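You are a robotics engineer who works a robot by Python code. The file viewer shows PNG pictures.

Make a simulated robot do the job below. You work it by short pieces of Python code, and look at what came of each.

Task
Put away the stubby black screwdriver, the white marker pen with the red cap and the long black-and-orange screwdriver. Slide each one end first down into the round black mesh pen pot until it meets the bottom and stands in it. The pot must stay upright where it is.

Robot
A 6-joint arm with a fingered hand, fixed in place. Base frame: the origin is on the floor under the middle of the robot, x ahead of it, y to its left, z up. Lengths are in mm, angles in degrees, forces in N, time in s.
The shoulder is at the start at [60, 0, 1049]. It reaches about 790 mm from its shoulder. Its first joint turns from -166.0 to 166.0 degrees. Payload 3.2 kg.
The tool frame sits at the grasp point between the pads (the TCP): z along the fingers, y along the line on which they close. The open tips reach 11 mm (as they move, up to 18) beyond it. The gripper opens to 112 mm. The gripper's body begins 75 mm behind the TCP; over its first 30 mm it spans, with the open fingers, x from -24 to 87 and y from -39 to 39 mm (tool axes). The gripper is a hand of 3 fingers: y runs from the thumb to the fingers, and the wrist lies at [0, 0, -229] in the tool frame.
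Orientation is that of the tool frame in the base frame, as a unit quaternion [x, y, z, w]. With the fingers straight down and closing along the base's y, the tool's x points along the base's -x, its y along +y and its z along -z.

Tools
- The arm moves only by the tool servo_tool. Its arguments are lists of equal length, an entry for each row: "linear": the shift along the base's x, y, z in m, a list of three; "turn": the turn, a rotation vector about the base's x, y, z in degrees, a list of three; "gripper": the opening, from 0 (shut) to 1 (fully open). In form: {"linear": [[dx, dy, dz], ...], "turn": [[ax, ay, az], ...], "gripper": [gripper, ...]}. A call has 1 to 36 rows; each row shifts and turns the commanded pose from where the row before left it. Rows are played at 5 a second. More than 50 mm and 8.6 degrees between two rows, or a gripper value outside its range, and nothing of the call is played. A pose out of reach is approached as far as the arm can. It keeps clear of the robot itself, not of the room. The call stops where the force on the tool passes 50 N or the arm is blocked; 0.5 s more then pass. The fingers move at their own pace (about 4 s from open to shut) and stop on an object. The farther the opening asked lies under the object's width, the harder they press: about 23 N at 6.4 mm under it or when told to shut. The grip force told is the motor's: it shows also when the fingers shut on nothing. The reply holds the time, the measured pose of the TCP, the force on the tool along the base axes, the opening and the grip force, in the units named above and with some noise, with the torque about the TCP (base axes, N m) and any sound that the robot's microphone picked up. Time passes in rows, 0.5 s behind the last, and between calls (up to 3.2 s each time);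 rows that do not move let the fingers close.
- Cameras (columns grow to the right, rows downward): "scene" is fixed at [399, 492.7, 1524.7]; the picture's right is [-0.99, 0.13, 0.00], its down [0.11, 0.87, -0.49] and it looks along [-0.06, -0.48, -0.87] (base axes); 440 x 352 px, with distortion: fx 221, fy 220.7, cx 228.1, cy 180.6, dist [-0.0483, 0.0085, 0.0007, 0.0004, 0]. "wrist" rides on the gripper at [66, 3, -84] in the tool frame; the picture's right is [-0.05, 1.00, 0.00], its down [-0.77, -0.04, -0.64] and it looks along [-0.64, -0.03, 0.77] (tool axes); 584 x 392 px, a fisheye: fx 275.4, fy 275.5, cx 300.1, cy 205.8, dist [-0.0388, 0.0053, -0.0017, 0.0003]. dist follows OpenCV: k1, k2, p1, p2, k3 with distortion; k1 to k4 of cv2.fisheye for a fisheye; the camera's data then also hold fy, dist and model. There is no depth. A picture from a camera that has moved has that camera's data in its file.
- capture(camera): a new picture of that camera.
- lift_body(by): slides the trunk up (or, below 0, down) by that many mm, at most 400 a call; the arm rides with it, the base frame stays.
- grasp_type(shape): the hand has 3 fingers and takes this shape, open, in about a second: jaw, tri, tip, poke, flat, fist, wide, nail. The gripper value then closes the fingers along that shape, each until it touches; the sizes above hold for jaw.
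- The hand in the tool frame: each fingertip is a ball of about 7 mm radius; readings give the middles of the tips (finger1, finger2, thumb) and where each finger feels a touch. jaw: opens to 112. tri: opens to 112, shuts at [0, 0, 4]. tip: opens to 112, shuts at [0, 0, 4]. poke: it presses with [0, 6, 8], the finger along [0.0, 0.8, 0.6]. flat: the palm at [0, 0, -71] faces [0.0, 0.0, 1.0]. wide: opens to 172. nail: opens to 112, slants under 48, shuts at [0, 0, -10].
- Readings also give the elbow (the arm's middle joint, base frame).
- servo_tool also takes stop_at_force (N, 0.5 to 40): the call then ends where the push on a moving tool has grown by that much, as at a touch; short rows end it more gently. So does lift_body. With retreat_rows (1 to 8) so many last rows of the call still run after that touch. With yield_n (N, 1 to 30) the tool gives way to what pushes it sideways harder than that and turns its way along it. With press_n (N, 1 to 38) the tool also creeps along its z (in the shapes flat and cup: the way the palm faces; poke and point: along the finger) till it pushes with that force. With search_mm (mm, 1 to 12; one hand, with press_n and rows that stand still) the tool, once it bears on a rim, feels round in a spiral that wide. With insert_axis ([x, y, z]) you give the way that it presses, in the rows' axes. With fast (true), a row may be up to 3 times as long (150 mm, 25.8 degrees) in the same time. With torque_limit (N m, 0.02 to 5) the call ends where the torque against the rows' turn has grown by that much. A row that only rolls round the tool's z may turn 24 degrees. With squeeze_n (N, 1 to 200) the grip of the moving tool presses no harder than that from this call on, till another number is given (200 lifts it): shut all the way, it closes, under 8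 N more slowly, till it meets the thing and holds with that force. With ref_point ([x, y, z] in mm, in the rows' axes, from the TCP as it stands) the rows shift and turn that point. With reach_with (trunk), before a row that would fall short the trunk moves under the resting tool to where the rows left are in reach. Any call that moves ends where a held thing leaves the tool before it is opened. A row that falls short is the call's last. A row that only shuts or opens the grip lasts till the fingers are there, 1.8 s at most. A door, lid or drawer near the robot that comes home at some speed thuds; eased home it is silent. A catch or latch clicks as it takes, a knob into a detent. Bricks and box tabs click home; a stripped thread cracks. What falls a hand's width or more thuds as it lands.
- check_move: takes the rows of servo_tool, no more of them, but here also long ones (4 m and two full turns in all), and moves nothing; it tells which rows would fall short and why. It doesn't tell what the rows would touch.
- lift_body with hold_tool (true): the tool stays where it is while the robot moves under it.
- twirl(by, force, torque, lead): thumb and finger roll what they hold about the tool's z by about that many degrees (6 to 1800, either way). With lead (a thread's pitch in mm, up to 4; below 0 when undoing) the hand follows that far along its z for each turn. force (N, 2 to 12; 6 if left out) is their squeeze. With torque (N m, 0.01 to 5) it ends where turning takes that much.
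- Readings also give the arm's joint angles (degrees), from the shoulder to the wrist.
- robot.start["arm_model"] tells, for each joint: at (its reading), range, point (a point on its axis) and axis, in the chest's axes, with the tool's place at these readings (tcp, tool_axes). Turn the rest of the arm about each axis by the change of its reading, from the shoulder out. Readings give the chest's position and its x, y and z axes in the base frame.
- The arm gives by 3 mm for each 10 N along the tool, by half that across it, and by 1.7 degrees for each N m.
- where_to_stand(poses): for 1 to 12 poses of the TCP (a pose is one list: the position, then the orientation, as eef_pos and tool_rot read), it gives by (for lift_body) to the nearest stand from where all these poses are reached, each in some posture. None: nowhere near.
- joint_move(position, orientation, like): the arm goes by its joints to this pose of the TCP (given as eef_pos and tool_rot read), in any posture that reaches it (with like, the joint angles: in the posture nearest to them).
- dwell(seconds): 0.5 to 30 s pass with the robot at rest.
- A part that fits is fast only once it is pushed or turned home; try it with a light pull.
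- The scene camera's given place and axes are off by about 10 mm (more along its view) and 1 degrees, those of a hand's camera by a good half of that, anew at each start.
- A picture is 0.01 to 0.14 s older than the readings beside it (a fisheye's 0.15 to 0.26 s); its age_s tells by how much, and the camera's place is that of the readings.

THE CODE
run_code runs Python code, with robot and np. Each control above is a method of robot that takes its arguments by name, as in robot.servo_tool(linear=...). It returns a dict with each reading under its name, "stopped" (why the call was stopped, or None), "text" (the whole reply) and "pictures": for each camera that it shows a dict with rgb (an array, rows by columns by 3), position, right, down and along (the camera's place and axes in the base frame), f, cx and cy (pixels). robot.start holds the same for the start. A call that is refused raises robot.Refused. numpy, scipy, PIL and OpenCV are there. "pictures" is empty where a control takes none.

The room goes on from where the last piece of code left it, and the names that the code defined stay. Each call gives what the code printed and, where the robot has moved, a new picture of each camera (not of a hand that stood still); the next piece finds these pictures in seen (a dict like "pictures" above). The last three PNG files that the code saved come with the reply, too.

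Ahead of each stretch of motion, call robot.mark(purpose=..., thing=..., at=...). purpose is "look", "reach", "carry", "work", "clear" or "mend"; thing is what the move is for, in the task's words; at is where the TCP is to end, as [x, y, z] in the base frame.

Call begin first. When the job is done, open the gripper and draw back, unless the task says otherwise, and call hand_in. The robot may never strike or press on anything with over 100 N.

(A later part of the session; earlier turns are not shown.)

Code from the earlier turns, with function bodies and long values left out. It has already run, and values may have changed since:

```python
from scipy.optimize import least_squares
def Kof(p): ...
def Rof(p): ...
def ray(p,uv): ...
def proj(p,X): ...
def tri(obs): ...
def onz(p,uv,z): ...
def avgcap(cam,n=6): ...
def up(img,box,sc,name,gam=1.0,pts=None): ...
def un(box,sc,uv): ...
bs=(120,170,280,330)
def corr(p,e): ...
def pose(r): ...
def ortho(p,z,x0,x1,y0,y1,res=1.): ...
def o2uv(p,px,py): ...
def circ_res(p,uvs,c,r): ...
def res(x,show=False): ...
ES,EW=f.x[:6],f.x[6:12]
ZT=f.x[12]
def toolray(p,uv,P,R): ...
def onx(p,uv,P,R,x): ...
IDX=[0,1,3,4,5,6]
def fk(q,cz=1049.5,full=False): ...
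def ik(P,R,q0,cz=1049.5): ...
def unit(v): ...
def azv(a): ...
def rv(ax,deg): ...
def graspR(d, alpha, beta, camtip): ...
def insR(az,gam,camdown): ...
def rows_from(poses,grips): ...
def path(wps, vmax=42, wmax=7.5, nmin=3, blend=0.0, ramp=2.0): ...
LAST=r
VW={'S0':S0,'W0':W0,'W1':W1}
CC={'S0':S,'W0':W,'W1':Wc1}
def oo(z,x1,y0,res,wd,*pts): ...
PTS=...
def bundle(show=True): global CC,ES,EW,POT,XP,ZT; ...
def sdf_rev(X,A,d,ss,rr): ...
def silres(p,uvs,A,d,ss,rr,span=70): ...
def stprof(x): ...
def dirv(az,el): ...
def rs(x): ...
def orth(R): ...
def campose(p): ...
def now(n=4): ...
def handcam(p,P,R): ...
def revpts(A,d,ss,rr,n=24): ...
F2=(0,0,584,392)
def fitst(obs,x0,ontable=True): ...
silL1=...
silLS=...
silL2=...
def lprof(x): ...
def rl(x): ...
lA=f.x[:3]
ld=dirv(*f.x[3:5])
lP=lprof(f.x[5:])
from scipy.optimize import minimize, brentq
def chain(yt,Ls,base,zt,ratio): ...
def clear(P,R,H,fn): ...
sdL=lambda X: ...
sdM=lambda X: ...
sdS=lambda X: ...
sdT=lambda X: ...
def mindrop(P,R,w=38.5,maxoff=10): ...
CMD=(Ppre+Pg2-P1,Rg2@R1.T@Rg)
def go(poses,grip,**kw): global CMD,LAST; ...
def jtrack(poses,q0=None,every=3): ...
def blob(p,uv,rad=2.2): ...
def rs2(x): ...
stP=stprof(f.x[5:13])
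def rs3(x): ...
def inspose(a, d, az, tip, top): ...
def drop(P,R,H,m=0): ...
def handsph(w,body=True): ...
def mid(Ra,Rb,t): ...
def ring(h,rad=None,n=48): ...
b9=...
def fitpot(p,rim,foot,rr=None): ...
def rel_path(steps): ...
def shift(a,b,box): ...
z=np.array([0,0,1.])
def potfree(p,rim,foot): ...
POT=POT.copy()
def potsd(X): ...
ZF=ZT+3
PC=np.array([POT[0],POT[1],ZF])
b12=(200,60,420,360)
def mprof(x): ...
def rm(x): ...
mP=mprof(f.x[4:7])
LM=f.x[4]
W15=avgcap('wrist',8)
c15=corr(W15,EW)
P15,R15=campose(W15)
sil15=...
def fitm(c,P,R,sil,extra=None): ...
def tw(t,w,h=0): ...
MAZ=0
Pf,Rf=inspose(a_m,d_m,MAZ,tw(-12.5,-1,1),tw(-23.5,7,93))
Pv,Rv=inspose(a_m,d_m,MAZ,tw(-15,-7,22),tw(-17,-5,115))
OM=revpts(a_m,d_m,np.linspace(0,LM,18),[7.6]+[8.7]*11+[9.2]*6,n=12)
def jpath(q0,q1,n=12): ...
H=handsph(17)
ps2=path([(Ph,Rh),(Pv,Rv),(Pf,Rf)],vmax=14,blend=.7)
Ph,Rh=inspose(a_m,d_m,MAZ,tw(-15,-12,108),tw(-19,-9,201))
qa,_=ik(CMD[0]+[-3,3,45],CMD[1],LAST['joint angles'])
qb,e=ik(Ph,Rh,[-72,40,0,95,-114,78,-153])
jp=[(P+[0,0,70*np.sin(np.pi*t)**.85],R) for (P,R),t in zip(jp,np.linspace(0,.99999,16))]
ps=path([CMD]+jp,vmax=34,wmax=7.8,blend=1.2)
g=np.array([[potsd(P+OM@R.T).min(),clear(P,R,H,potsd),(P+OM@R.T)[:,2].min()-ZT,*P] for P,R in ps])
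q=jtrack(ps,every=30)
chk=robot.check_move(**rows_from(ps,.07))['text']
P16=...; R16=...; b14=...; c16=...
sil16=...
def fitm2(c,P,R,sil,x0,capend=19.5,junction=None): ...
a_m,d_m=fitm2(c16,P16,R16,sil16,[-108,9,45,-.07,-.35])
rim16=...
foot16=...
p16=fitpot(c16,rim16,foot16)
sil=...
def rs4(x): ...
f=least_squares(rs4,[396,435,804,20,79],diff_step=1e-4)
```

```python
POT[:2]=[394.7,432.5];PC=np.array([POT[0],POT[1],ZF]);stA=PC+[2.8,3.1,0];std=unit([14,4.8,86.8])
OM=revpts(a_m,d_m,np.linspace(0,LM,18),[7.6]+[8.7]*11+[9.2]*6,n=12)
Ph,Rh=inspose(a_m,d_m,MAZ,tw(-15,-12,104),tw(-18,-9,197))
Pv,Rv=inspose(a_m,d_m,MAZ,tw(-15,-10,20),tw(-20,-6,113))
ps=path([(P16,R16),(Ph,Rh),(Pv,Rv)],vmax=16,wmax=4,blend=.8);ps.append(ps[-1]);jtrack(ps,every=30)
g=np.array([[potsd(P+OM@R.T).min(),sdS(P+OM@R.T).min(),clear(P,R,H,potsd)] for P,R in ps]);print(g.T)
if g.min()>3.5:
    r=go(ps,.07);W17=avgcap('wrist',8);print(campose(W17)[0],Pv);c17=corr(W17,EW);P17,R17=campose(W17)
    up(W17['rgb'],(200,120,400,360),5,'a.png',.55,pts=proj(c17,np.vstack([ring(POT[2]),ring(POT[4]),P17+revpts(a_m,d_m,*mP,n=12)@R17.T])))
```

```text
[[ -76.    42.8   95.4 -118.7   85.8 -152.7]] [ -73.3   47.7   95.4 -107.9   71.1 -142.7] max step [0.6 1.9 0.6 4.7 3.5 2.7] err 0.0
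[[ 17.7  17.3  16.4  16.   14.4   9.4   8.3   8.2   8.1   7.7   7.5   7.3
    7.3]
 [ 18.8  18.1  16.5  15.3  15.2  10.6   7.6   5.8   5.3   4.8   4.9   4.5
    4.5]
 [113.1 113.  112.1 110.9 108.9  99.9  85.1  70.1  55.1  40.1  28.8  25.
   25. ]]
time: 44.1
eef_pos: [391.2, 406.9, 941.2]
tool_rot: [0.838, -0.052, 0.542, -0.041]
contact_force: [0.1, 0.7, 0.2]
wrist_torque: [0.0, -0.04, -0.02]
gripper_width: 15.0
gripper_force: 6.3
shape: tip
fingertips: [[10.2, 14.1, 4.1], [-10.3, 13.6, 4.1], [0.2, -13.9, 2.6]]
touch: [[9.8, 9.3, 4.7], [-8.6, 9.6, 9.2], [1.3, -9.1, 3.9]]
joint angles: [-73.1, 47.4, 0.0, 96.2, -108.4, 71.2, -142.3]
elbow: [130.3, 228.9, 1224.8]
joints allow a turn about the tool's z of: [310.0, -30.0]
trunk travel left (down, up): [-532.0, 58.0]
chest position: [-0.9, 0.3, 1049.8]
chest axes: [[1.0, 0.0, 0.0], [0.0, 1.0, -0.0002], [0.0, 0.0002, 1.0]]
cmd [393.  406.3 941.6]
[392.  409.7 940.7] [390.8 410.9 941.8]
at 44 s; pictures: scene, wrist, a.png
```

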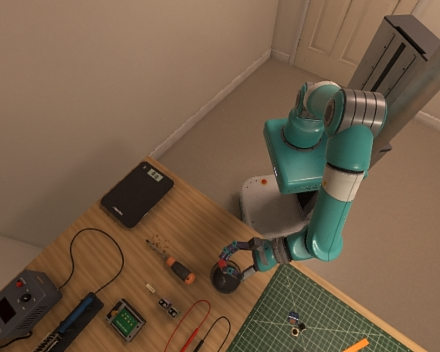

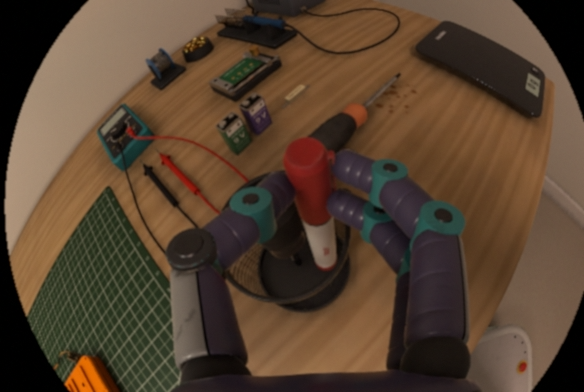

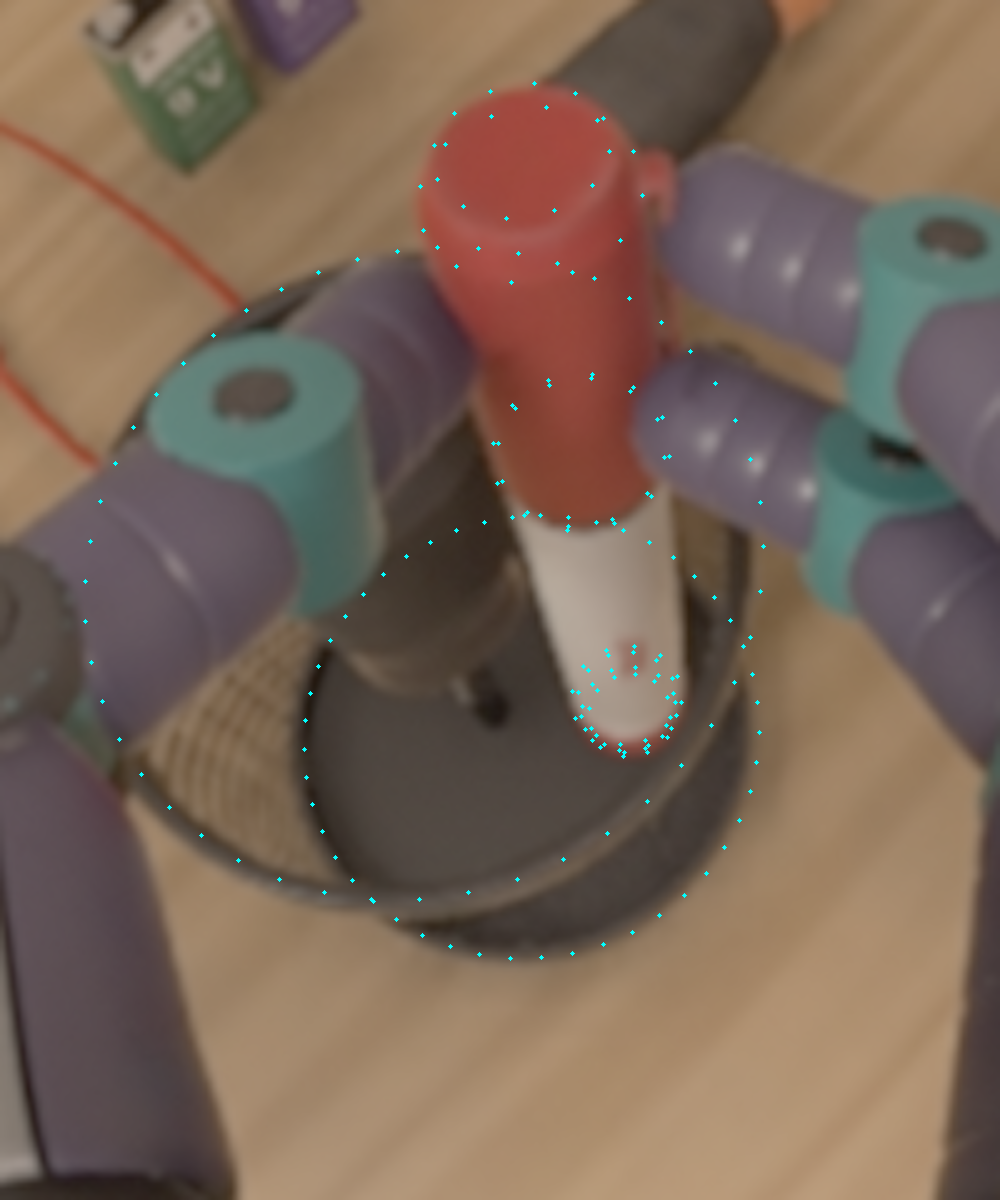

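```python
b15=(200,120,400,360)
rim17=[un(b15,5,x) for x in[(135,775),(185,828),(250,875),(330,903),(410,907),(500,890),(590,845),(665,780),(715,700),(742,615),(748,540),(400,255),(320,280),(245,320),(120,445)]]
foot17=[un(b15,5,x) for x in[(298,740),(308,670),(308,815),(345,880),(440,940),(520,957),(600,942),(680,890),(735,805),(747,730)]]
p17=fitpot(c17,rim17,foot17);Pn=P17-p17[:3]+[POT[0],POT[1],ZT+POT[2]];print('foot',Pn+R17@a_m-PC)
Pf,Rf=inspose(a_m,d_m,MAZ,tw(-12,-1,1),tw(-23.3,5.8,93))
ps=path([(Pn,R17),(Pf+[0,0,6],Rf)],vmax=4.5,wmax=2,ramp=1.)
ps+=[(Pf+[0,0,h],Rf) for h in(4.5,3.3,2.2,1.1,0,-1,-2,-3,-4)]
g=np.array([[potsd(P+OM@R.T).min(),sdS(P+OM@R.T).min(),clear(P,R,H,potsd),clear(P,R,H,sdS)] for P,R in ps]);print(g.T)
r=go(ps,.07,stop_at_force=1.5);W18=avgcap('wrist',8);print(campose(W18)[0],'down',P17[2]-campose(W18)[0][2],'planned',Pn[2]-Pf[2])
up(W18['rgb'],b15,5,'a.png',.5)
```

```text
[394.5 434.  895.3 808.4] [-0.4 -0.6  0.3  0.8  0.7  0.8  0.5  0.5 -0.1 -0.4 -0.3  1.1 -0.1 -0.5
  0.7 -0.5  0.3 -0.2 -0.3 -1.4 -0.5 -0.3 -0.4 -0.4 -0.7]
foot [ -2.8 -20.5  20.8]
[[ 4.5  4.8  5.4  5.2  5.3  4.6  4.2  4.2  4.2  4.2  3.8  3.1  2.6  2.6
   2.6  2.6]
 [ 6.4  5.5  4.1  2.1  0.3 -0.6 -1.5 -1.3 -1.4 -1.4 -1.2 -0.9 -0.7 -0.9
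  -0.7 -0.7]
 [25.9 24.4 21.4 18.4 15.3 12.3 10.8  9.3  8.1  7.   5.9  4.8  3.8  2.8
   1.8  0.8]
 [39.5 37.9 34.8 31.8 28.9 26.1 24.8 23.3 22.1 21.  20.  18.9 17.9 16.9
  15.9 14.9]]
time: 46.8
eef_pos: [403.8, 409.5, 922.8]
tool_rot: [0.851, -0.069, 0.517, -0.063]
contact_force: [0.5, -0.7, 0.5]
wrist_torque: [0.01, 0.0, -0.01]
gripper_width: 15.5
gripper_force: 3.9
shape: tip
fingertips: [[10.2, 14.1, 4.1], [-9.9, 12.5, 3.0], [0.1, -14.6, 2.9]]
touch: [[9.6, 9.0, 5.1], [-8.8, 11.1, 10.4], [1.0, -9.8, 5.0]]
joint angles: [-70.7, 48.6, 0.0, 95.5, -107.6, 65.4, -137.4]
elbow: [141.5, 229.3, 1220.0]
joints allow a turn about the tool's z of: [310.0, -30.0]
trunk travel left (down, up): [-533.0, 57.0]
chest position: [-1.0, 0.2, 1049.8]
chest axes: [[1.0, 0.0, 0.0001], [0.0, 1.0, -0.0001], [-0.0001, 0.0001, 1.0]]
stopped in row 11: the force on the tool changed by as much as was asked; the commanded pose now lies on the row's line, as far along as the tool got
cmd [403.8 409.5 922.8]
[402.7 409.9 922.4] down 18.348807254298436 planned 20.38405633069783
at 47 s; pictures: scene, wrist, a.png
```

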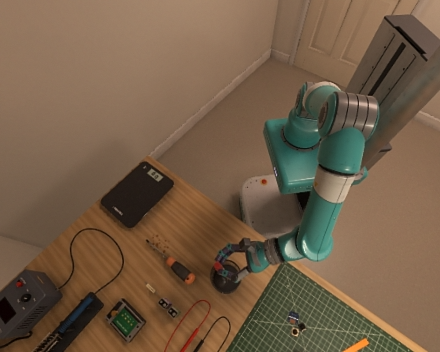

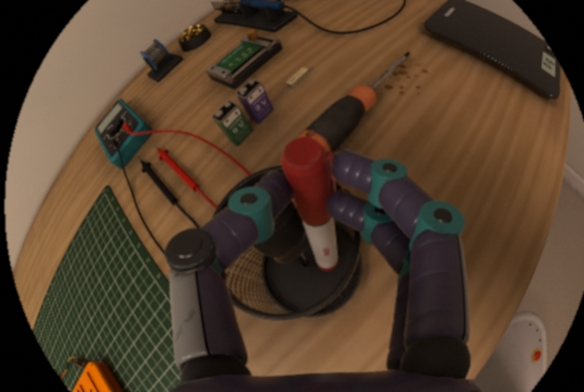

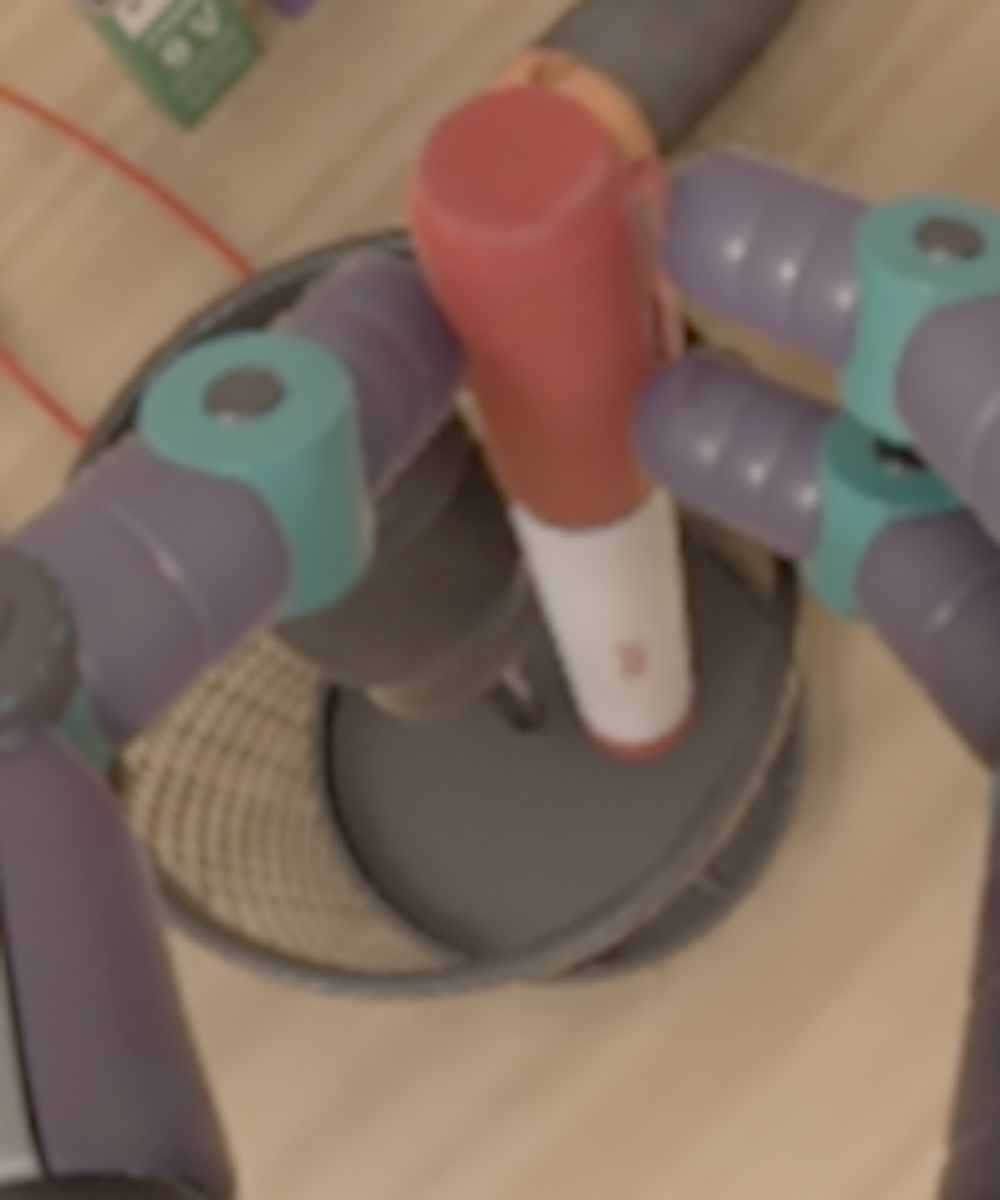

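```python
P18,R18=campose(W18)
print([clear(Pf+[0,0,2],Rf,handsph(w),potsd).round(1) for w in(15,25,36)])
ps=[CMD]*4+path([CMD,(CMD[0]+[-10,0,18],CMD[1]),(CMD[0]+[-14,0,58],CMD[1])],vmax=14,blend=.8);ps.append(ps[-1])
robot.mark(purpose='clear',thing='white marker pen with the red cap',at=ps[-1][0].round(1).tolist())
r=go(ps,[.33]*7+[.42]*(len(ps)-8));W19=avgcap('wrist',8);c19=corr(W19,EW);P19,R19=campose(W19);S19=avgcap('scene',8)
b16=(220,110,420,330);up(W19['rgb'],b16,5,'a.png',.5);up(S19['rgb'],(195,235,275,305),12,'b.png',.5)
```

```text
[np.float64(7.0), np.float64(6.1), np.float64(5.6)]
time: 50.3
eef_pos: [389.5, 409.3, 980.1]
tool_rot: [0.851, -0.069, 0.517, -0.063]
contact_force: [-0.1, 0.1, 0.5]
wrist_torque: [-0.02, 0.01, 0.0]
gripper_width: 47.0
gripper_force: 0.0
shape: tip
fingertips: [[9.7, 30.0, 4.5], [-10.5, 29.6, 4.4], [0.3, -30.9, 3.5]]
joint angles: [-72.5, 40.3, 0.0, 96.7, -102.0, 67.3, -146.6]
elbow: [124.5, 208.6, 1254.7]
joints allow a turn about the tool's z of: [310.0, -20.0]
trunk travel left (down, up): [-533.0, 57.0]
chest position: [-1.0, 0.3, 1049.8]
chest axes: [[1.0, 0.0, 0.0001], [0.0, 1.0, -0.0002], [-0.0001, 0.0002, 1.0]]
cmd [389.8 409.5 980.8]
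at 50 s; pictures: scene, wrist, a.png, b.png
```

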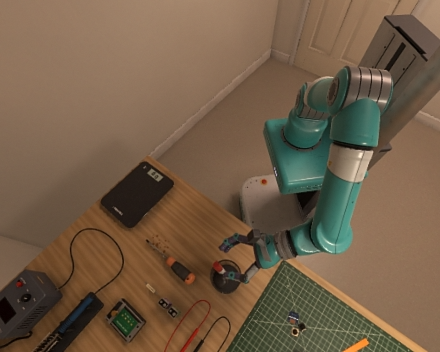

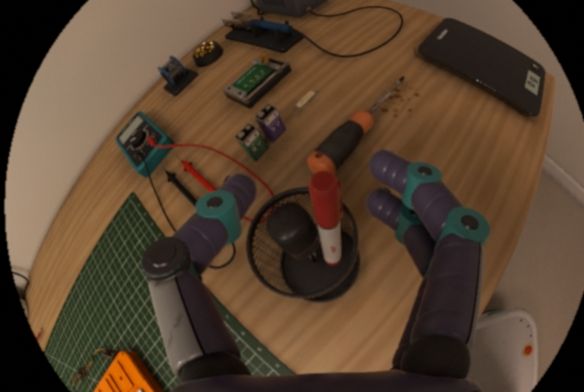

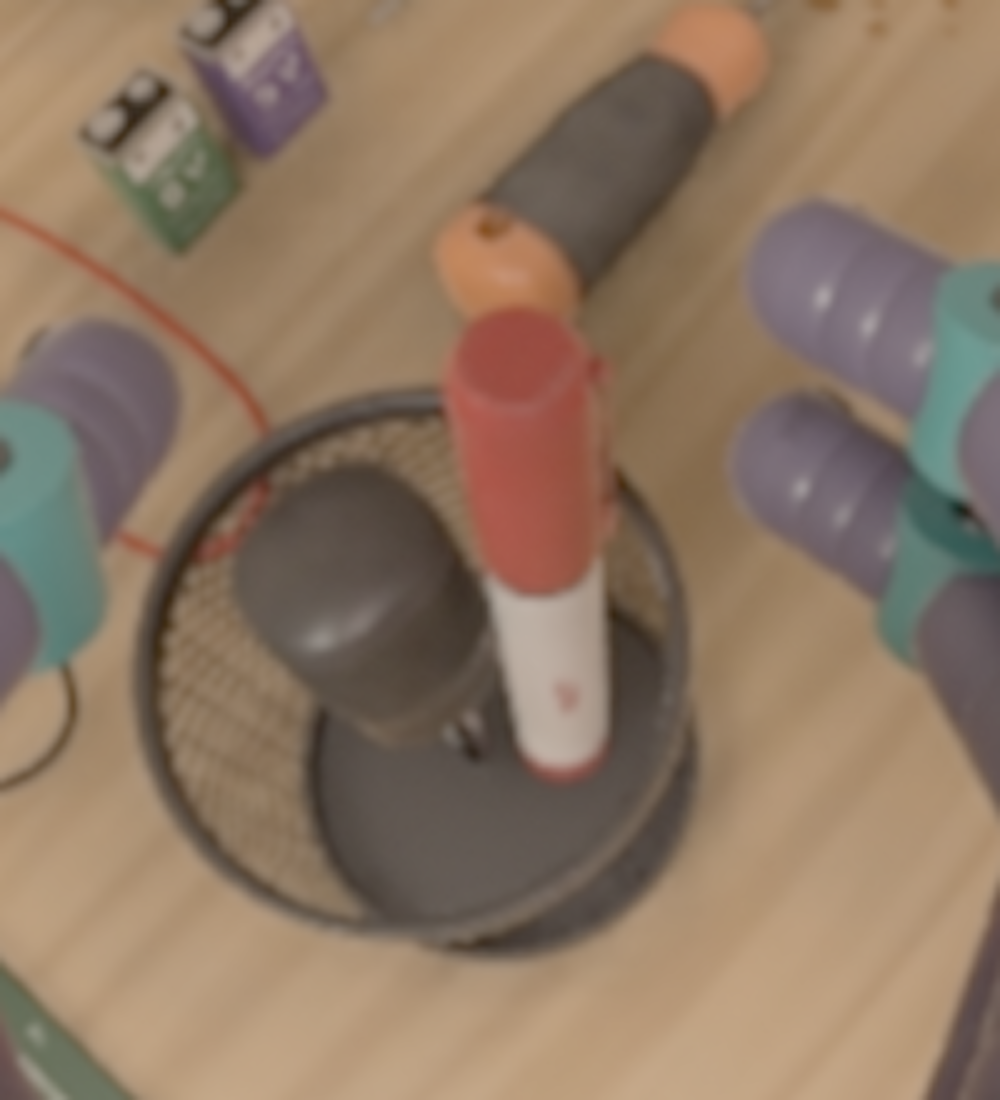

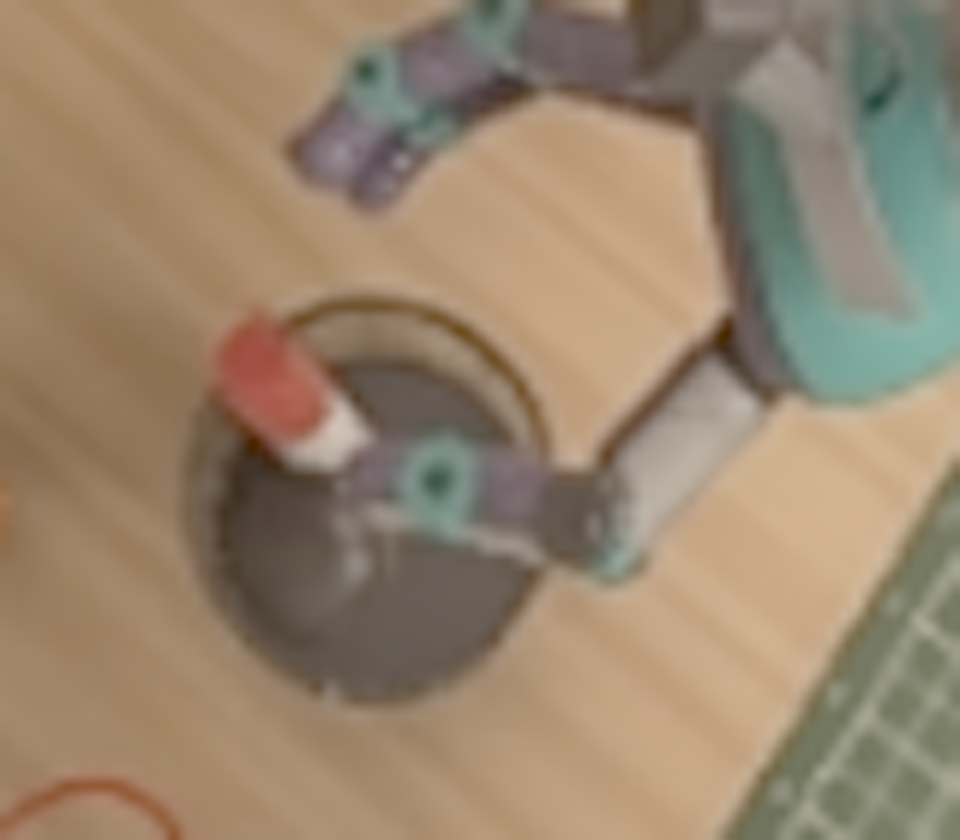

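```python
rim19=[un(b16,5,x) for x in[(141,670),(155,590),(200,505),(270,440),(350,403),(420,393),(635,490),(672,570),(685,660),(662,750),(610,830),(530,895),(430,932),(330,925),(240,875),(170,785)]]
foot19=[un(b16,5,x) for x in[(310,770),(325,850),(365,905),(440,947),(510,953),(590,925),(660,860),(695,780),(640,625)]]
p19=fitpot(c19,rim19,foot19);off=np.array([POT[0],POT[1],ZT+POT[2]])-p19[:3]
sil=[un(b16,5,x) for x in[(233,575),(255,515),(300,475),(355,462),(410,485),(445,535),(475,590),(450,725),(395,750),(350,728),(300,680),(250,625)]]
f=least_squares(lambda x:np.r_[np.array(silres(c19,sil,x[:3],dirv(*x[3:5]),*stP))/.8,(proj(c19,x[:3])[0]-un(b16,5,(478,755)))/.7,(x[2]+off[2]-ZF)],[396,435,804,20,79],diff_step=1e-4)
stA=f.x[:3]+off;std=dirv(*f.x[3:5]);print('stubby',f.x,stA-PC,stA+88*std-PC)
silm=[un(b16,5,x) for x in[(520,306),(468,330),(568,330),(444,390),(590,370),(465,490),(488,570),(602,560),(503,660),(609,660),(518,745),(610,740),(563,784)]]
sils=[un((195,235),12,x) for x in[(215,362),(258,314),(232,325),(240,420),(300,352),(295,462),(360,420)]]
f=least_squares(lambda x:np.r_[np.array(silres(c19,silm,x[:3],dirv(*x[3:5]),*mP,span=90))/.5,np.array(silres(CC['S0'],sils,x[:3]+off,dirv(*x[3:5]),*mP,span=90))/2,(x[2]+off[2]-ZF-1)/1.5],[398,421,805,330,80],diff_step=1e-4)
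mA=f.x[:3]+off;md=dirv(*f.x[3:5]);print('marker',f.x,mA-PC,mA+LM*md-PC,f.fun)
print('long check',proj(c19,XP['lhole']-off),un(b16,5,(493,225)))
LL=204.5
ssL=np.r_[np.linspace(0,101,26),np.linspace(101.5,LL,22)];rrL=np.interp(ssL,*lP)
def lpose(ta,pa,rt=31.5,gap=1.5):
    tip=PC+rt*azv(ta)
    def gp(rr): top=PC+rr*azv(pa)+[0,0,93];return potsd(revpts(tip,unit(top-tip),ssL[20:],rrL[20:],n=24)).min()-gap
    rr=brentq(gp,5,24);return tip,PC+rr*azv(pa)+[0,0,93]
for ta in(275,265,255,245):
    for pa in(110,120,130,140):
        tip,top=lpose(ta,pa);d=unit(top-tip);X=revpts(tip,d,ssL,rrL)
        print(ta,pa,'lean',round(np.degrees(np.arccos(d[2]))),'dir',round(np.degrees(np.arctan2(d[1],d[0]))),'stubby',sdS(X).min().round(1),'marker',sdM(X).min().round(1),'s rim',round((93+13.5*np.hypot(*d[:2]))/d[2]))
lh=-unit([ld[0],ld[1],0])
for sx in(140,150,160):
  for al in(-8,0,8):
    for be in(15,19):
        R=graspR(lh,al,be,False);P=lA+ld*sx-R@[0,0,3.8];Hh=handsph(46)
        print(sx,al,be,'wrist',np.linalg.norm(P-229*R[:,2]-[60,0,1049]).round(),[clear(P,R,Hh,fn).round(1) for fn in(potsd,sdM,sdT)])
```

```text
[395.1 434.2 895.8 807.8] [ 0.1  0.1  0.2  0.2  0.1 -0.1  0.5 -0.2  0.3 -0.1 -0.4  0.   1.2  1.
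 -0.2 -0.8 -0.6  0.   0.1 -0.  -0.2 -1.  -0.9  0.2 -0.1]
stubby [397.5 438.1 802.8  25.3  80.2] [ 2.4  3.9 -0. ] [15.9 10.3 86.7]
marker [395.7 420.3 803.3 333.4  79.6] [  0.6 -13.9   0.5] [ 22.5 -24.8 134.2] [-0.  -0.4  0.2  0.9  0.3  0.6 -0.4  0.8  0.7  1.6  1.7  0.9 -0.1 -0.2
  0.1 -0.2  1.2 -0.8  1.1 -1.2 -0.3]
long check [[316.1 156.4]] (318.2, 154.6)
275 110 lean 29 dir 101 stubby -2.4 marker -6.8 s rim 114
275 120 lean 28 dir 105 stubby -0.5 marker -5.8 s rim 113
275 130 lean 28 dir 108 stubby 1.4 marker -5.0 s rim 112
275 140 lean 27 dir 112 stubby 3.3 marker -4.1 s rim 111
265 110 lean 28 dir 95 stubby -2.5 marker -3.0 s rim 113
265 120 lean 28 dir 98 stubby -0.5 marker -2.1 s rim 112
265 130 lean 27 dir 102 stubby 1.5 marker -1.3 s rim 111
265 140 lean 26 dir 106 stubby 3.7 marker -0.5 s rim 110
255 110 lean 28 dir 88 stubby -2.5 marker 0.6 s rim 112
255 120 lean 27 dir 92 stubby -0.3 marker 1.4 s rim 111
255 130 lean 26 dir 96 stubby 2.1 marker 2.2 s rim 110
255 140 lean 25 dir 100 stubby 4.2 marker 3.0 s rim 109
245 110 lean 27 dir 82 stubby -2.3 marker 4.1 s rim 111
245 120 lean 26 dir 86 stubby 0.1 marker 4.9 s rim 110
245 130 lean 25 dir 90 stubby 2.5 marker 5.6 s rim 109
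245 140 lean 24 dir 93 stubby 4.4 marker 6.2 s rim 108
140 -8 15 wrist 560.0 [np.float64(32.7), np.float64(35.7), np.float64(-2.1)]
140 -8 19 wrist 545.0 [np.float64(29.0), np.float64(31.6), np.float64(-4.1)]
140 0 15 wrist 554.0 [np.float64(18.5), np.float64(28.6), np.float64(-2.1)]
140 0 19 wrist 539.0 [np.float64(14.6), np.float64(23.8), np.float64(-4.1)]
140 8 15 wrist 552.0 [np.float64(7.1), np.float64(25.2), np.float64(-2.1)]
140 8 19 wrist 537.0 [np.float64(3.2), np.float64(20.2), np.float64(-4.1)]
150 -8 15 wrist 558.0 [np.float64(25.2), np.float64(28.5), np.float64(-1.5)]
150 -8 19 wrist 543.0 [np.float64(21.1), np.float64(23.8), np.float64(-3.6)]
150 0 15 wrist 553.0 [np.float64(11.2), np.float64(22.9), np.float64(-1.5)]
150 0 19 wrist 538.0 [np.float64(6.9), np.float64(17.5), np.float64(-3.6)]
150 8 15 wrist 551.0 [np.float64(0.0), np.float64(21.5), np.float64(-1.5)]
150 8 19 wrist 536.0 [np.float64(-4.4), np.float64(16.0), np.float64(-3.6)]
160 -8 15 wrist 557.0 [np.float64(18.4), np.float64(22.3), np.float64(-1.0)]
160 -8 19 wrist 541.0 [np.float64(14.1), np.float64(16.8), np.float64(-3.0)]
160 0 15 wrist 552.0 [np.float64(5.0), np.float64(18.7), np.float64(-1.0)]
160 0 19 wrist 537.0 [np.float64(0.3), np.float64(12.7), np.float64(-3.0)]
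160 8 15 wrist 551.0 [np.float64(-6.0), np.float64(19.6), np.float64(-1.0)]
160 8 19 wrist 536.0 [np.float64(-11.1), np.float64(13.7), np.float64(-3.0)]
at 50 s; pictures: none, as the robot has not moved
```

```python
Rl=graspR(lh,-3,16,False);Pl=lA+ld*144+[0,0,1.5]-Rl@[0,0,3.8]
a_l=Rl.T@(lA-Pl);d_l=Rl.T@ld;print(Pl,a_l,d_l,ik(Pl,Rl,[-40,70,0,40,-20,70,-30]))
tip,top=lpose(255,129);dl=unit(top-tip)
H=handsph(32);H2=handsph(50)
for az in list(range(-20,50,10))+list(range(70,150,10)):
    P,R=inspose(a_l,d_l,az,tip,top);q0=[-70,50,0,90,-120,80,-160] if az<55 else [-35,50,0,90,100,70,100]
    qa,ea=ik(P,R,q0);qb,eb=ik(P+118*dl,R,qa)
    print(az,qa[IDX],round(ea),qb[IDX],round(eb),[min(clear(P,R,h,fn) for h in(H,H2)).round().item() for fn in(potsd,sdM,sdS,sdT)])
```

```text
[536.4 385.1 819.1] [-144.1   -2.6    5.2] [ 1.  0. -0.] (array([-37. ,  74.7,   0. ,  35. , -11.2,  64.4, -28.7]), np.float64(4.942170194559055e-13))
-20 [ -78.7   71.7   76.3 -134.5  109.4 -172. ] 75 [ -78.8   59.8   78.6 -137.4  102.3 -172. ] 109 [22.0, 39.0, 37.0, 38.0]
-10 [ -78.7   69.4   80.  -135.4  104.9 -172. ] 50 [ -78.7   57.2   81.8 -137.6   97.  -172. ] 84 [22.0, 34.0, 36.0, 55.0]
0 [ -78.5   66.5   83.9 -136.    99.6 -172. ] 25 [ -78.3   54.2   85.1 -137.4   90.8 -172. ] 60 [22.0, 29.0, 34.0, 72.0]
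10 [ -78.    62.9   88.2 -136.2   93.  -172. ] 1 [ -77.7   50.6   88.5 -136.6   83.4 -172. ] 38 [23.0, 25.0, 33.0, 85.0]
20 [ -75.6   56.7   99.  -142.5   84.4 -162.3] 0 [ -76.7   46.4   91.7 -135.    74.2 -172. ] 17 [23.0, 21.0, 32.0, 93.0]
30 [ -71.9   51.2  107.7 -152.3   76.5 -152.7] 0 [ -74.7   41.5   95.  -133.5   62.6 -170.9] 0 [24.0, 18.0, 30.0, 101.0]
40 [ -67.1   46.7  113.6 -164.    68.8 -143.6] 1 [ -70.4   36.4  101.1 -141.7   50.  -159.3] 0 [25.0, 12.0, 29.0, 109.0]
70 [-50.3  68.2 128.5  96.9 159.6 172. ] 160 [-55.4  58.9 127.4 101.9 158.8 172. ] 204 [27.0, 3.0, 25.0, 119.0]
80 [-48.3  68.7 128.8  88.8 161.1 172. ] 173 [-53.2  59.6 128.   90.1 164.  172. ] 216 [25.0, 1.0, 24.0, 120.0]
90 [-38.8  45.2 100.5  93.3  54.5 -71.3] 0 [-44.5  37.3  87.6  78.2  45.6 -39.3] 0 [23.0, 1.0, 23.0, 118.0]
100 [-35.9  49.9  89.7  73.2  63.4 -59.5] 0 [-41.4  43.4  76.   61.9  60.6 -32.8] 0 [20.0, 4.0, 23.0, 116.0]
110 [-34.1  56.5  75.8  56.7  75.8 -51.8] 0 [-39.3  51.8  60.1  49.2  77.3 -29.3] 0 [18.0, 7.0, 23.0, 114.0]
120 [-33.2  65.5  57.4  42.8  91.5 -46.8] 0 [-38.1  66.   32.6  37.2  97.7 -24.7] 0 [16.0, 13.0, 23.0, 111.0]
130 [-33.2  86.6  13.9  27.9 116.8 -37.7] 0 [-37.6  76.1  13.9  33.2 110.5 -22.9] 20 [14.0, 15.0, 23.0, 109.0]
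140 [-33.2  87.3  13.9  25.3 123.  -41.7] 27 [-37.3  77.5  13.9  32.7 116.6 -26.9] 45 [14.0, 15.0, 23.0, 107.0]
at 50 s; pictures: none, as the robot has not moved
```

```python
def handfull(w):
    ex=[[x,y,z,3] for x in(-21,0,21) for y in(-33,-16,0,16,33) for z in(-76,-90)]+[[x,y,z,3] for x in(-44,-32) for y in(-11,0,11) for z in(-80,-95,-112)]+[[x,y,z,3] for x in(55,70,84) for y in(-13,0,13) for z in(-80,-100)]
    return np.vstack([handsph(w),ex])
Rl=graspR(lh,-1,15.5,False);Pl=lA+ld*149+[0,0,1.5]-Rl@[0,0,3.8]
a_l=Rl.T@(lA-Pl);d_l=Rl.T@ld;H=handfull(32)
for az in(110,115,118,121,124):
    P,R=inspose(a_l,d_l,az,tip,top);g=sdM(P+H[:,:3]@R.T)-H[:,3];print(az,g.min().round(1),H[g.argmin()],np.linalg.norm(P+115*dl-229*R[:,2]-[60,0,1049]).round())
bat=[tri([(CC['S0'],un(bs,6,a)),(c19,un(b16,5,b))])[0] for a,b in[((260,800),(215,10)),((316,855),(125,108))]];print(bat)
sdB=lambda X:np.min([sdf_rev(X,np.r_[b[:2],ZT],np.array([0,0,1.]),[0,50],[16,16]) for b in bat],0)
H=handfull(48);print('pick',[clear(Pl+[0,0,3],Rl,H,fn).round(1).item() for fn in(potsd,sdM,sdT,sdB)])
Ppre=Pl+[0,0,30]-12*Rl[:,2]+6*lh
qa=np.array(LAST['joint angles']);qa,_=ik(*CMD,qa);qb,e=ik(Pl+[0,0,30]-75*Rl[:,2]+18*lh,Rl,[-37,70,0,35,-11,70,-29]);print(qb,e)
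jp=jpath(qa,qb,14);jp=[(P+[0,0,30*np.sin(np.pi*t)],R) for (P,R),t in zip(jp,np.linspace(0,1,14))];jp[0]=CMD
ps=path(jp+[(Ppre,Rl)],vmax=30,wmax=7.8,blend=1.2);ps.append(ps[-1])
g=np.array([[*[clear(P,R,H,fn) for fn in(potsd,sdM,sdL,sdB)],*P] for P,R in ps]);print(g[::2],g.min(0),len(ps));jtrack(ps+[(Pl,Rl)],every=40)
chk=robot.check_move(**rows_from(ps+[(Pl,Rl)],.42))['text'];print(chk)
if chk.startswith('every') and g[:,:4].min()>15:
    robot.mark(purpose='reach',thing='long black-and-orange screwdriver',at=Pl.round(1).tolist())
    r=go(ps,.42);W20=avgcap('wrist',8);c20=corr(W20,EW);P20,R20=campose(W20);print(P20);b17=(200,20,420,340)
    up(W20['rgb'],b17,4,'a.png',.55,pts=proj(c20,revpts(lA,ld,*lP)))
```

```text
110 13.1 [ -9.8  31.5 -59.3   9. ] 521.0
115 13.7 [-32.  11. -80.   3.] 539.0
118 13.7 [-32.  11. -80.   3.] 550.0
121 13.1 [-32.   0. -80.   3.] 561.0
124 12.8 [-32.   0. -80.   3.] 573.0
[array([570.3, 477.1, 850.8]), array([546.9, 501. , 848.6])]
pick [11.6, 22.3, 2.4, 34.7]
[-36.1  59.7   0.   43.7 -16.3  72.4 -30.4] 1.7460519936519714e-11
[[ 61.4  35.1 168.  192.4 389.8 409.5 980.8]
 [ 59.4  33.7 164.  189.1 397.3 403.  980.4]
 [ 56.4  32.8 156.7 185.1 411.3 390.3 979. ]
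 [ 54.   32.9 149.9 184.3 423.3 378.7 976.6]
 [ 52.   32.9 143.  185.1 433.7 368.6 973.2]
 [ 48.3  31.1 135.8 185.  442.7 360.  969. ]
 [ 45.3  24.7 128.1 178.1 450.7 353.3 963.9]
 [ 44.5  18.8 120.2 168.5 458.  348.5 958.2]
 [ 45.8  18.7 112.3 157.9 465.2 345.5 952. ]
 [ 45.4  22.8 105.  146.8 472.4 344.3 945.5]
 [ 45.3  24.3  98.9 135.8 480.1 344.8 939.1]
 [ 50.9  35.   93.2 125.4 488.5 346.7 933.2]
 [ 63.2  51.7  87.5 116.5 497.9 349.6 928.1]
 [ 79.2  46.2  85.2 109.7 508.5 353.4 924.2]
 [ 90.5  52.3  86.1 101.8 520.5 357.4 922.2]
 [ 86.8  50.6  76.   88.1 531.3 364.5 910.5]
 [ 46.3  26.3  32.4  52.5 534.6 379.7 867.8]
 [ 39.7  25.5  25.9  48.2 534.9 382.1 860.9]] [ 39.7  18.7  25.9  48.2 389.8 344.3 860.9] 35
[[ -72.5   40.4   96.5 -102.1   67.3 -146.6]] [-38.4  74.7  34.8 -14.3  64.7 -25.7] max step [1.3 5.2 3.  3.3 4.1 4.6] err 0.0
every row is in reach
fingertips at the last pose, as now bent (base frame): [[548.0, 416.0, 824.0], [562.0, 402.0, 823.0], [513.0, 368.0, 808.0]]
time: 57.2
eef_pos: [535.6, 380.0, 860.3]
tool_rot: [0.378, 0.916, 0.126, 0.041]
contact_force: [-1.1, -0.1, -0.6]
wrist_torque: [0.0, -0.03, 0.02]
gripper_width: 47.1
gripper_force: 0.0
shape: tip
fingertips: [[9.7, 30.0, 4.5], [-10.5, 29.6, 4.4], [0.3, -30.9, 3.5]]
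joint angles: [-37.5, 70.1, 0.0, 35.3, -15.6, 70.0, -28.4]
elbow: [289.8, 176.6, 1116.1]
joints allow a turn about the tool's z of: [200.0, -140.0]
trunk travel left (down, up): [-533.0, 57.0]
chest position: [-0.9, 0.3, 1049.8]
chest axes: [[1.0, 0.0, -0.0001], [0.0, 1.0, -0.0002], [0.0001, 0.0002, 1.0]]
cmd [534.9 382.1 860.9]
[534.3 380.9 859.9]
at 57 s; pictures: scene, wrist, a.png
```

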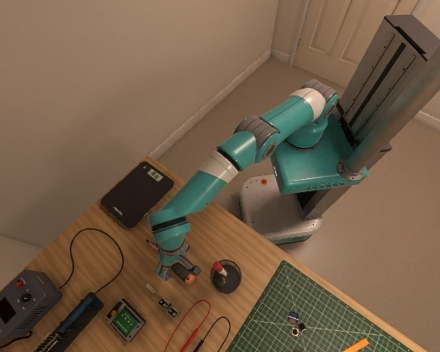

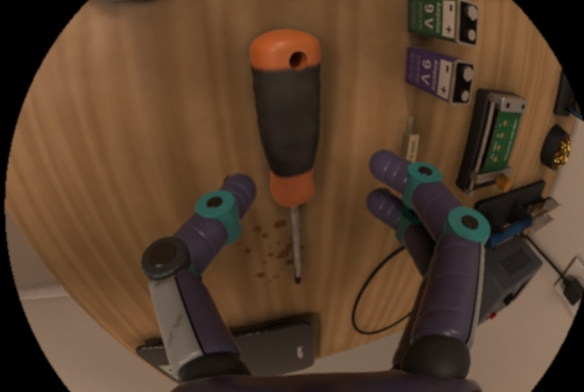

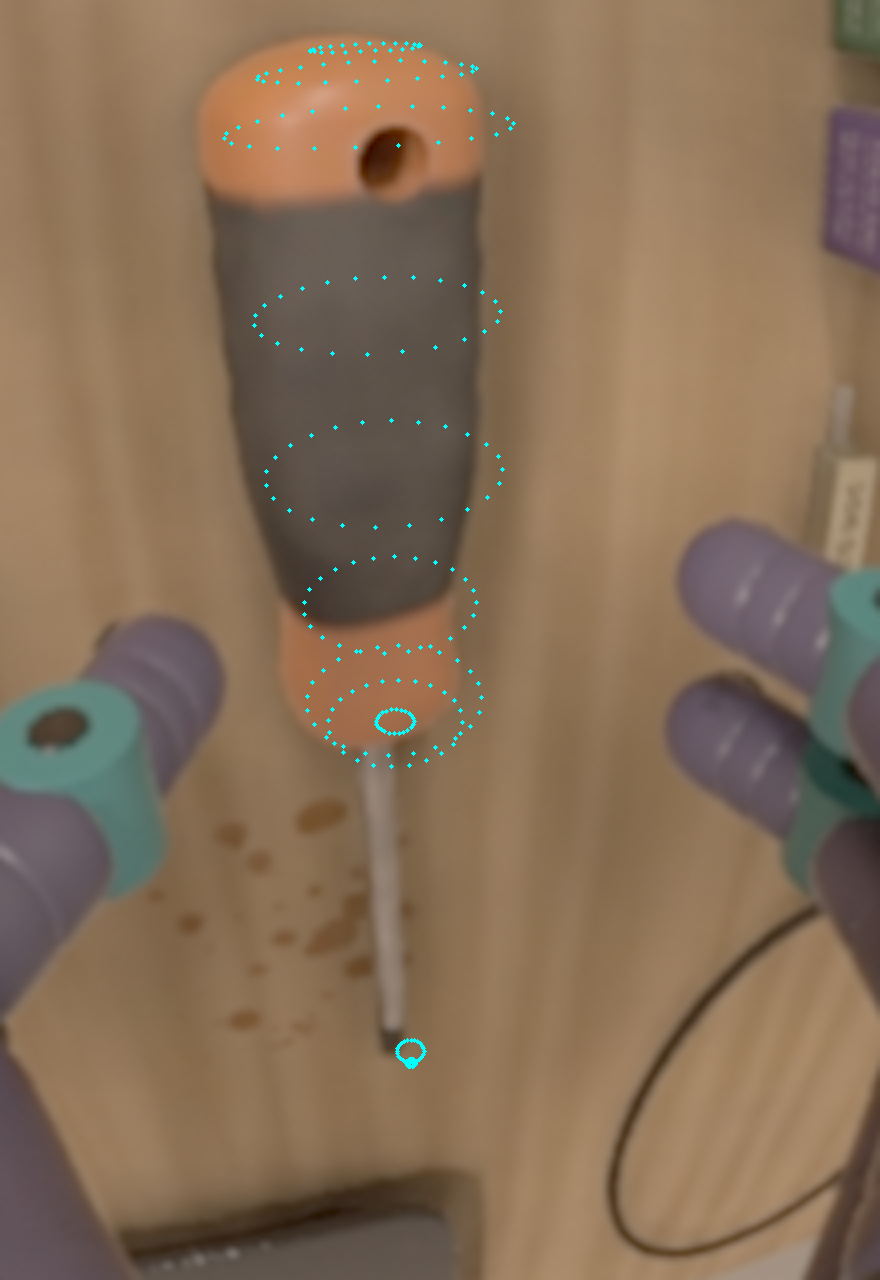

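```python
POTn=POT.copy();VW['W20']=W20
for k,uv in[('s1',(321,816)),('s3',(231,835)),('s7',(259,861)),('s6',(156,895)),('s2',(190,923)),('s5',(245,1020)),('s8',(315,890)),('s4',(361,967))]: PTS[k][0]['W20']=un(b17,4,uv)
PTS['lhole'][0]['W20']=un(b17,4,(394,163));PTS['ltip'][0]['W20']=un(b17,4,(392,1054));PTS['ltip'][0]['W8']=un((105,125),8,(240,476));PTS['ltip'][0]['W9']=un((80,175),8,(237,434))
bundle(False);POT=POT.copy();POT[:2]=POTn[:2];print(XP['lhole'],XP['ltip'])
silL20=[un(b17,4,x) for x in[(340,33),(270,45),(215,82),(420,45),(468,70),(198,130),(483,130),(205,200),(481,190),(218,290),(481,290),(230,400),(479,400),(247,490),(471,490),(278,595),(452,590),(280,670),(459,670),(305,725),(440,720),(345,749),(364,790),(396,790),(378,990),(405,990)]]
silL6=[un(F2,2,x) for x in[(866,115),(875,85),(900,71),(925,82),(965,122),(1000,165),(1033,218),(1069,265),(1062,290),(1030,312),(1010,295),(985,250),(930,197),(880,135)]]
silL8=[un(b9,5,x) for x in[(262,622),(310,650),(328,710),(300,770),(250,782),(150,810),(55,836),(210,648),(110,688),(20,742)]]
def rl(x):
    A=x[:3];d=dirv(*x[3:5]);pr=lprof(x[5:]);r=[]
    for v,uv,sg in[('W1',silL1,.7),('S0',silLS,1.5),('W2',silL2,.8),('W6',silL6,.8),('W8',silL8,.9),('W20',silL20,.5)]: r+=list(np.array(silres(CC[v],uv,A,d,*pr,span=100))/sg)
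    r+=list((A-XP['ltip'])/1.);r.append((x[-1]-8)/2);return np.array(r)
f=least_squares(rl,[638,284,806,135,3,204.5,101,13.8,12.8,16,16,17,7],diff_step=1e-4,max_nfev=20);print(f.x,np.sqrt(np.mean(f.fun**2)))
lA=f.x[:3];ld=dirv(*f.x[3:5]);lP=lprof(f.x[5:]);LL=f.x[5];print('grip pt',lA+149*ld,'ZT',ZT)
c20=corr(W20,EW);Dr=Rof(CC['W20'])@Rof(c20).T;Pw=CC['W20']['position']+Dr@(P20-c20['position']);Rw=Dr@R20;print('tcp in map',Pw,P20)
lh=-unit([ld[0],ld[1],0]);Pl=lA+ld*150-Rw@[0,0,3.8];print(Pl-Pw,Rw.T@ld,[clear(Pl,Rw,handfull(w),fn).round(1).item() for w in(45,30) for fn in(potsd,sdM,sdT)])
```

```text
ES [3.51, 3.52, 4.92, -0.25, 0.05, 0.27] EW [-4.65, 4.81, -7.47, -0.12, -0.2, -0.26] ZT 801.0549432205283 POT [386.6 436.   96.   40.3   6.9] sd [3.1 3.5 2.4 0.3 0.3 0.2 0.6 0.6 0.8 0.2 0.1 0.2 0.8 0.5 0.7 0.5 0.2 0.5] rms 0.8531431054831473
[[0.0, 0.0, 0.0, -0.0, 0.0, 0.0], [-0.41, -0.23, 0.25, -0.47, 0.1, 0.01], [-0.65, 0.07, -0.28, 0.38, -0.57, 0.1], [-0.9, -1.05, 0.6, 0.18, 0.02, -0.04], [0.68, 0.84, -0.33, -0.06, 0.1, 0.04], [-0.4, -1.03, 0.1, -0.26, 0.07, -0.17], [-0.17, -0.01, 0.11, 0.12, -0.37, 0.4], [2.0, 0.43, 0.31, 0.12, -0.09, -0.17], [1.94, 0.75, -2.84, -0.25, 0.12, -0.04]]
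[504.7 420.7 831.8] [636.1 283.7 808. ]
[636.7 284.5 806.9 134.9   2.8 203.8 101.3  14.1  12.5  16.3  16.2  17.2
   8.7] 0.9489491884694368
grip pt [531.7 390.  814.2] ZT 801.0549432205283
tcp in map [534.8 382.4 863.3] [534.3 380.9 859.9]
[ -4.4   7.5 -45.4] [ 1.  0. -0.] [9.0, 20.9, -1.3, 9.0, 20.9, 0.7]
at 57 s; pictures: none, as the robot has not moved
```

```python
dlt=np.array([-3.4,6.5,-40.5])
ps=path([CMD,(CMD[0]+[-3,2.5,-20],CMD[1]),(CMD[0]+dlt,CMD[1])],vmax=9,blend=.8);ps.append(ps[-1])
print(np.array([[clear(Pw+P-CMD[0],Rw,handfull(46),fn) for fn in(potsd,sdM,sdL,sdT)] for P,R in ps]).min(0))
r=go(ps,.42);W21=avgcap('wrist',8);c21=corr(W21,EW);P21,R21=campose(W21);print(P21)
up(W21['rgb'],b17,4,'a.png',.55,pts=proj(c21,np.vstack([revpts(lA,ld,*lP),[XP[k] for k in('s1','s2','s3','s5')]])))
```

```text
[10.2 18.8  6.7  3.4]
time: 58.9
eef_pos: [531.7, 389.2, 820.2]
tool_rot: [0.378, 0.916, 0.126, 0.041]
contact_force: [-0.2, -0.1, -0.4]
wrist_torque: [0.02, 0.0, 0.0]
gripper_width: 47.1
gripper_force: 0.1
shape: tip
fingertips: [[9.7, 30.0, 4.5], [-10.5, 29.6, 4.4], [0.3, -30.9, 3.5]]
joint angles: [-38.4, 74.5, 0.0, 34.9, -14.1, 65.1, -26.1]
elbow: [292.5, 184.4, 1096.7]
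joints allow a turn about the tool's z of: [190.0, -140.0]
trunk travel left (down, up): [-533.0, 57.0]
chest position: [-0.9, 0.3, 1049.8]
chest axes: [[1.0, 0.0, 0.0], [0.0, 1.0, -0.0002], [0.0, 0.0002, 1.0]]
cmd [531.5 388.6 820.4]
[529.9 388.8 820.9]
at 59 s; pictures: scene, wrist, a.png
```

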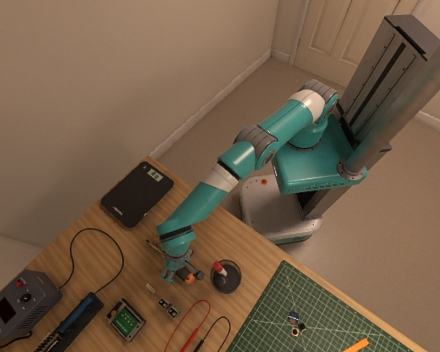

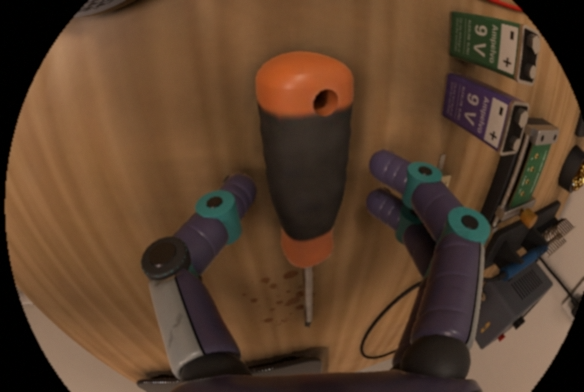

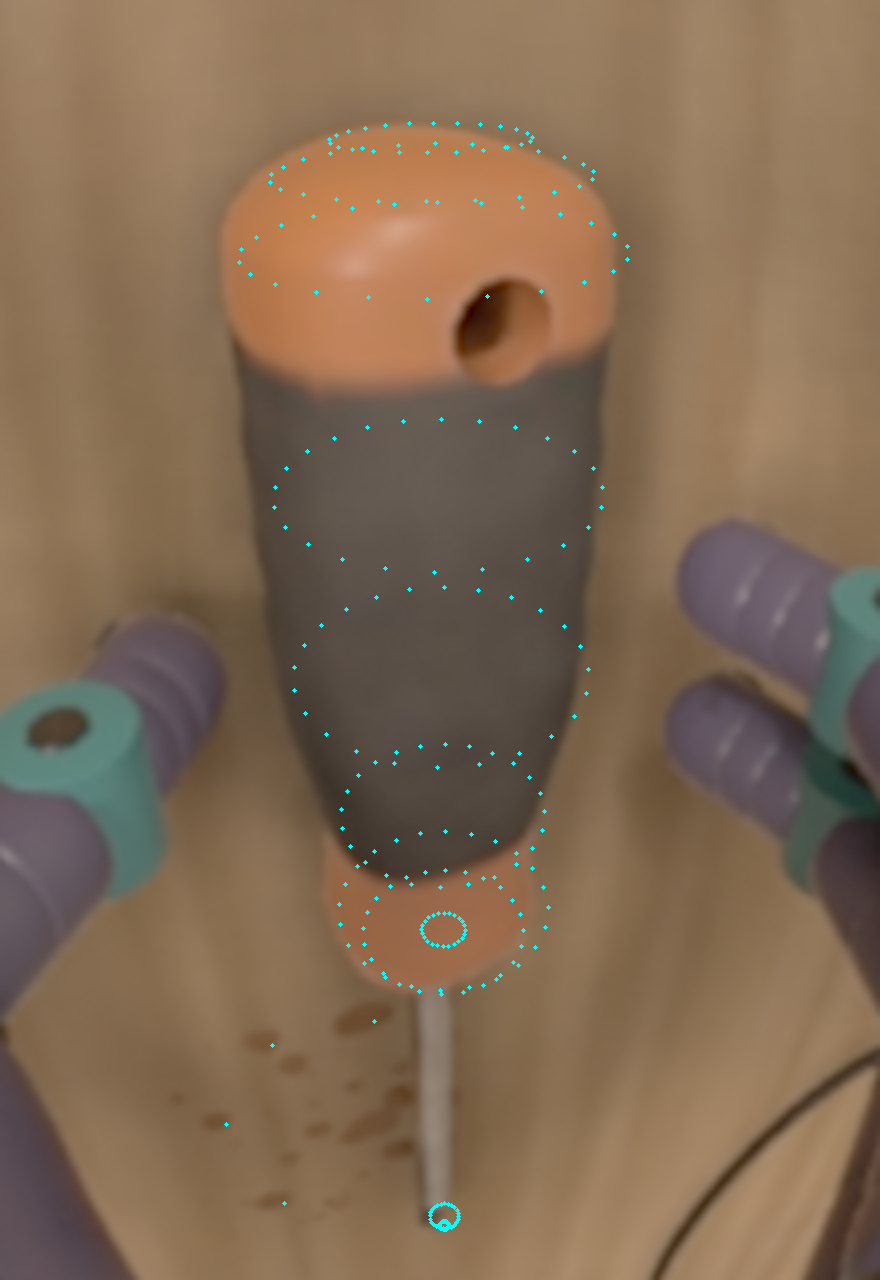

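```python
y=CMD[1][:,1]
r=go(rel_path([-.9*y,-.9*y-.4*z,-.5*z,0*z,0*z]),.19,squeeze_n=16);W22=avgcap('wrist',8);c22=corr(W22,EW);P22,R22=campose(W22);print(P22)
up(W22['rgb'],b17,4,'a.png',.55)
```

```text
time: 60.7
eef_pos: [530.7, 387.7, 818.0]
tool_rot: [0.378, 0.916, 0.127, 0.042]
contact_force: [0.5, -0.2, 1.8]
mean force: [0.28, 0.64, 1.14]
wrist_torque: [-0.01, -0.01, 0.03]
gripper_width: 30.5
gripper_force: 16.2
shape: tip
fingertips: [[10.3, 22.0, 3.6], [-10.1, 20.0, 4.0], [0.1, -21.6, 3.3]]
touch: [[9.6, 17.9, 5.2], [-9.7, 16.5, 3.6], [0.1, -15.9, 3.1]]
joint angles: [-38.4, 73.7, 0.0, 36.9, -13.6, 63.6, -25.7]
elbow: [289.3, 181.2, 1101.2]
joints allow a turn about the tool's z of: [190.0, -140.0]
trunk travel left (down, up): [-533.0, 57.0]
chest position: [-1.0, 0.2, 1049.8]
chest axes: [[1.0, 0.0, 0.0001], [0.0, 1.0, -0.0001], [-0.0001, 0.0001, 1.0]]
cmd [530.3 387.4 819. ]
[529.5 387.3 819.9]
at 61 s; pictures: scene, wrist, a.png
```

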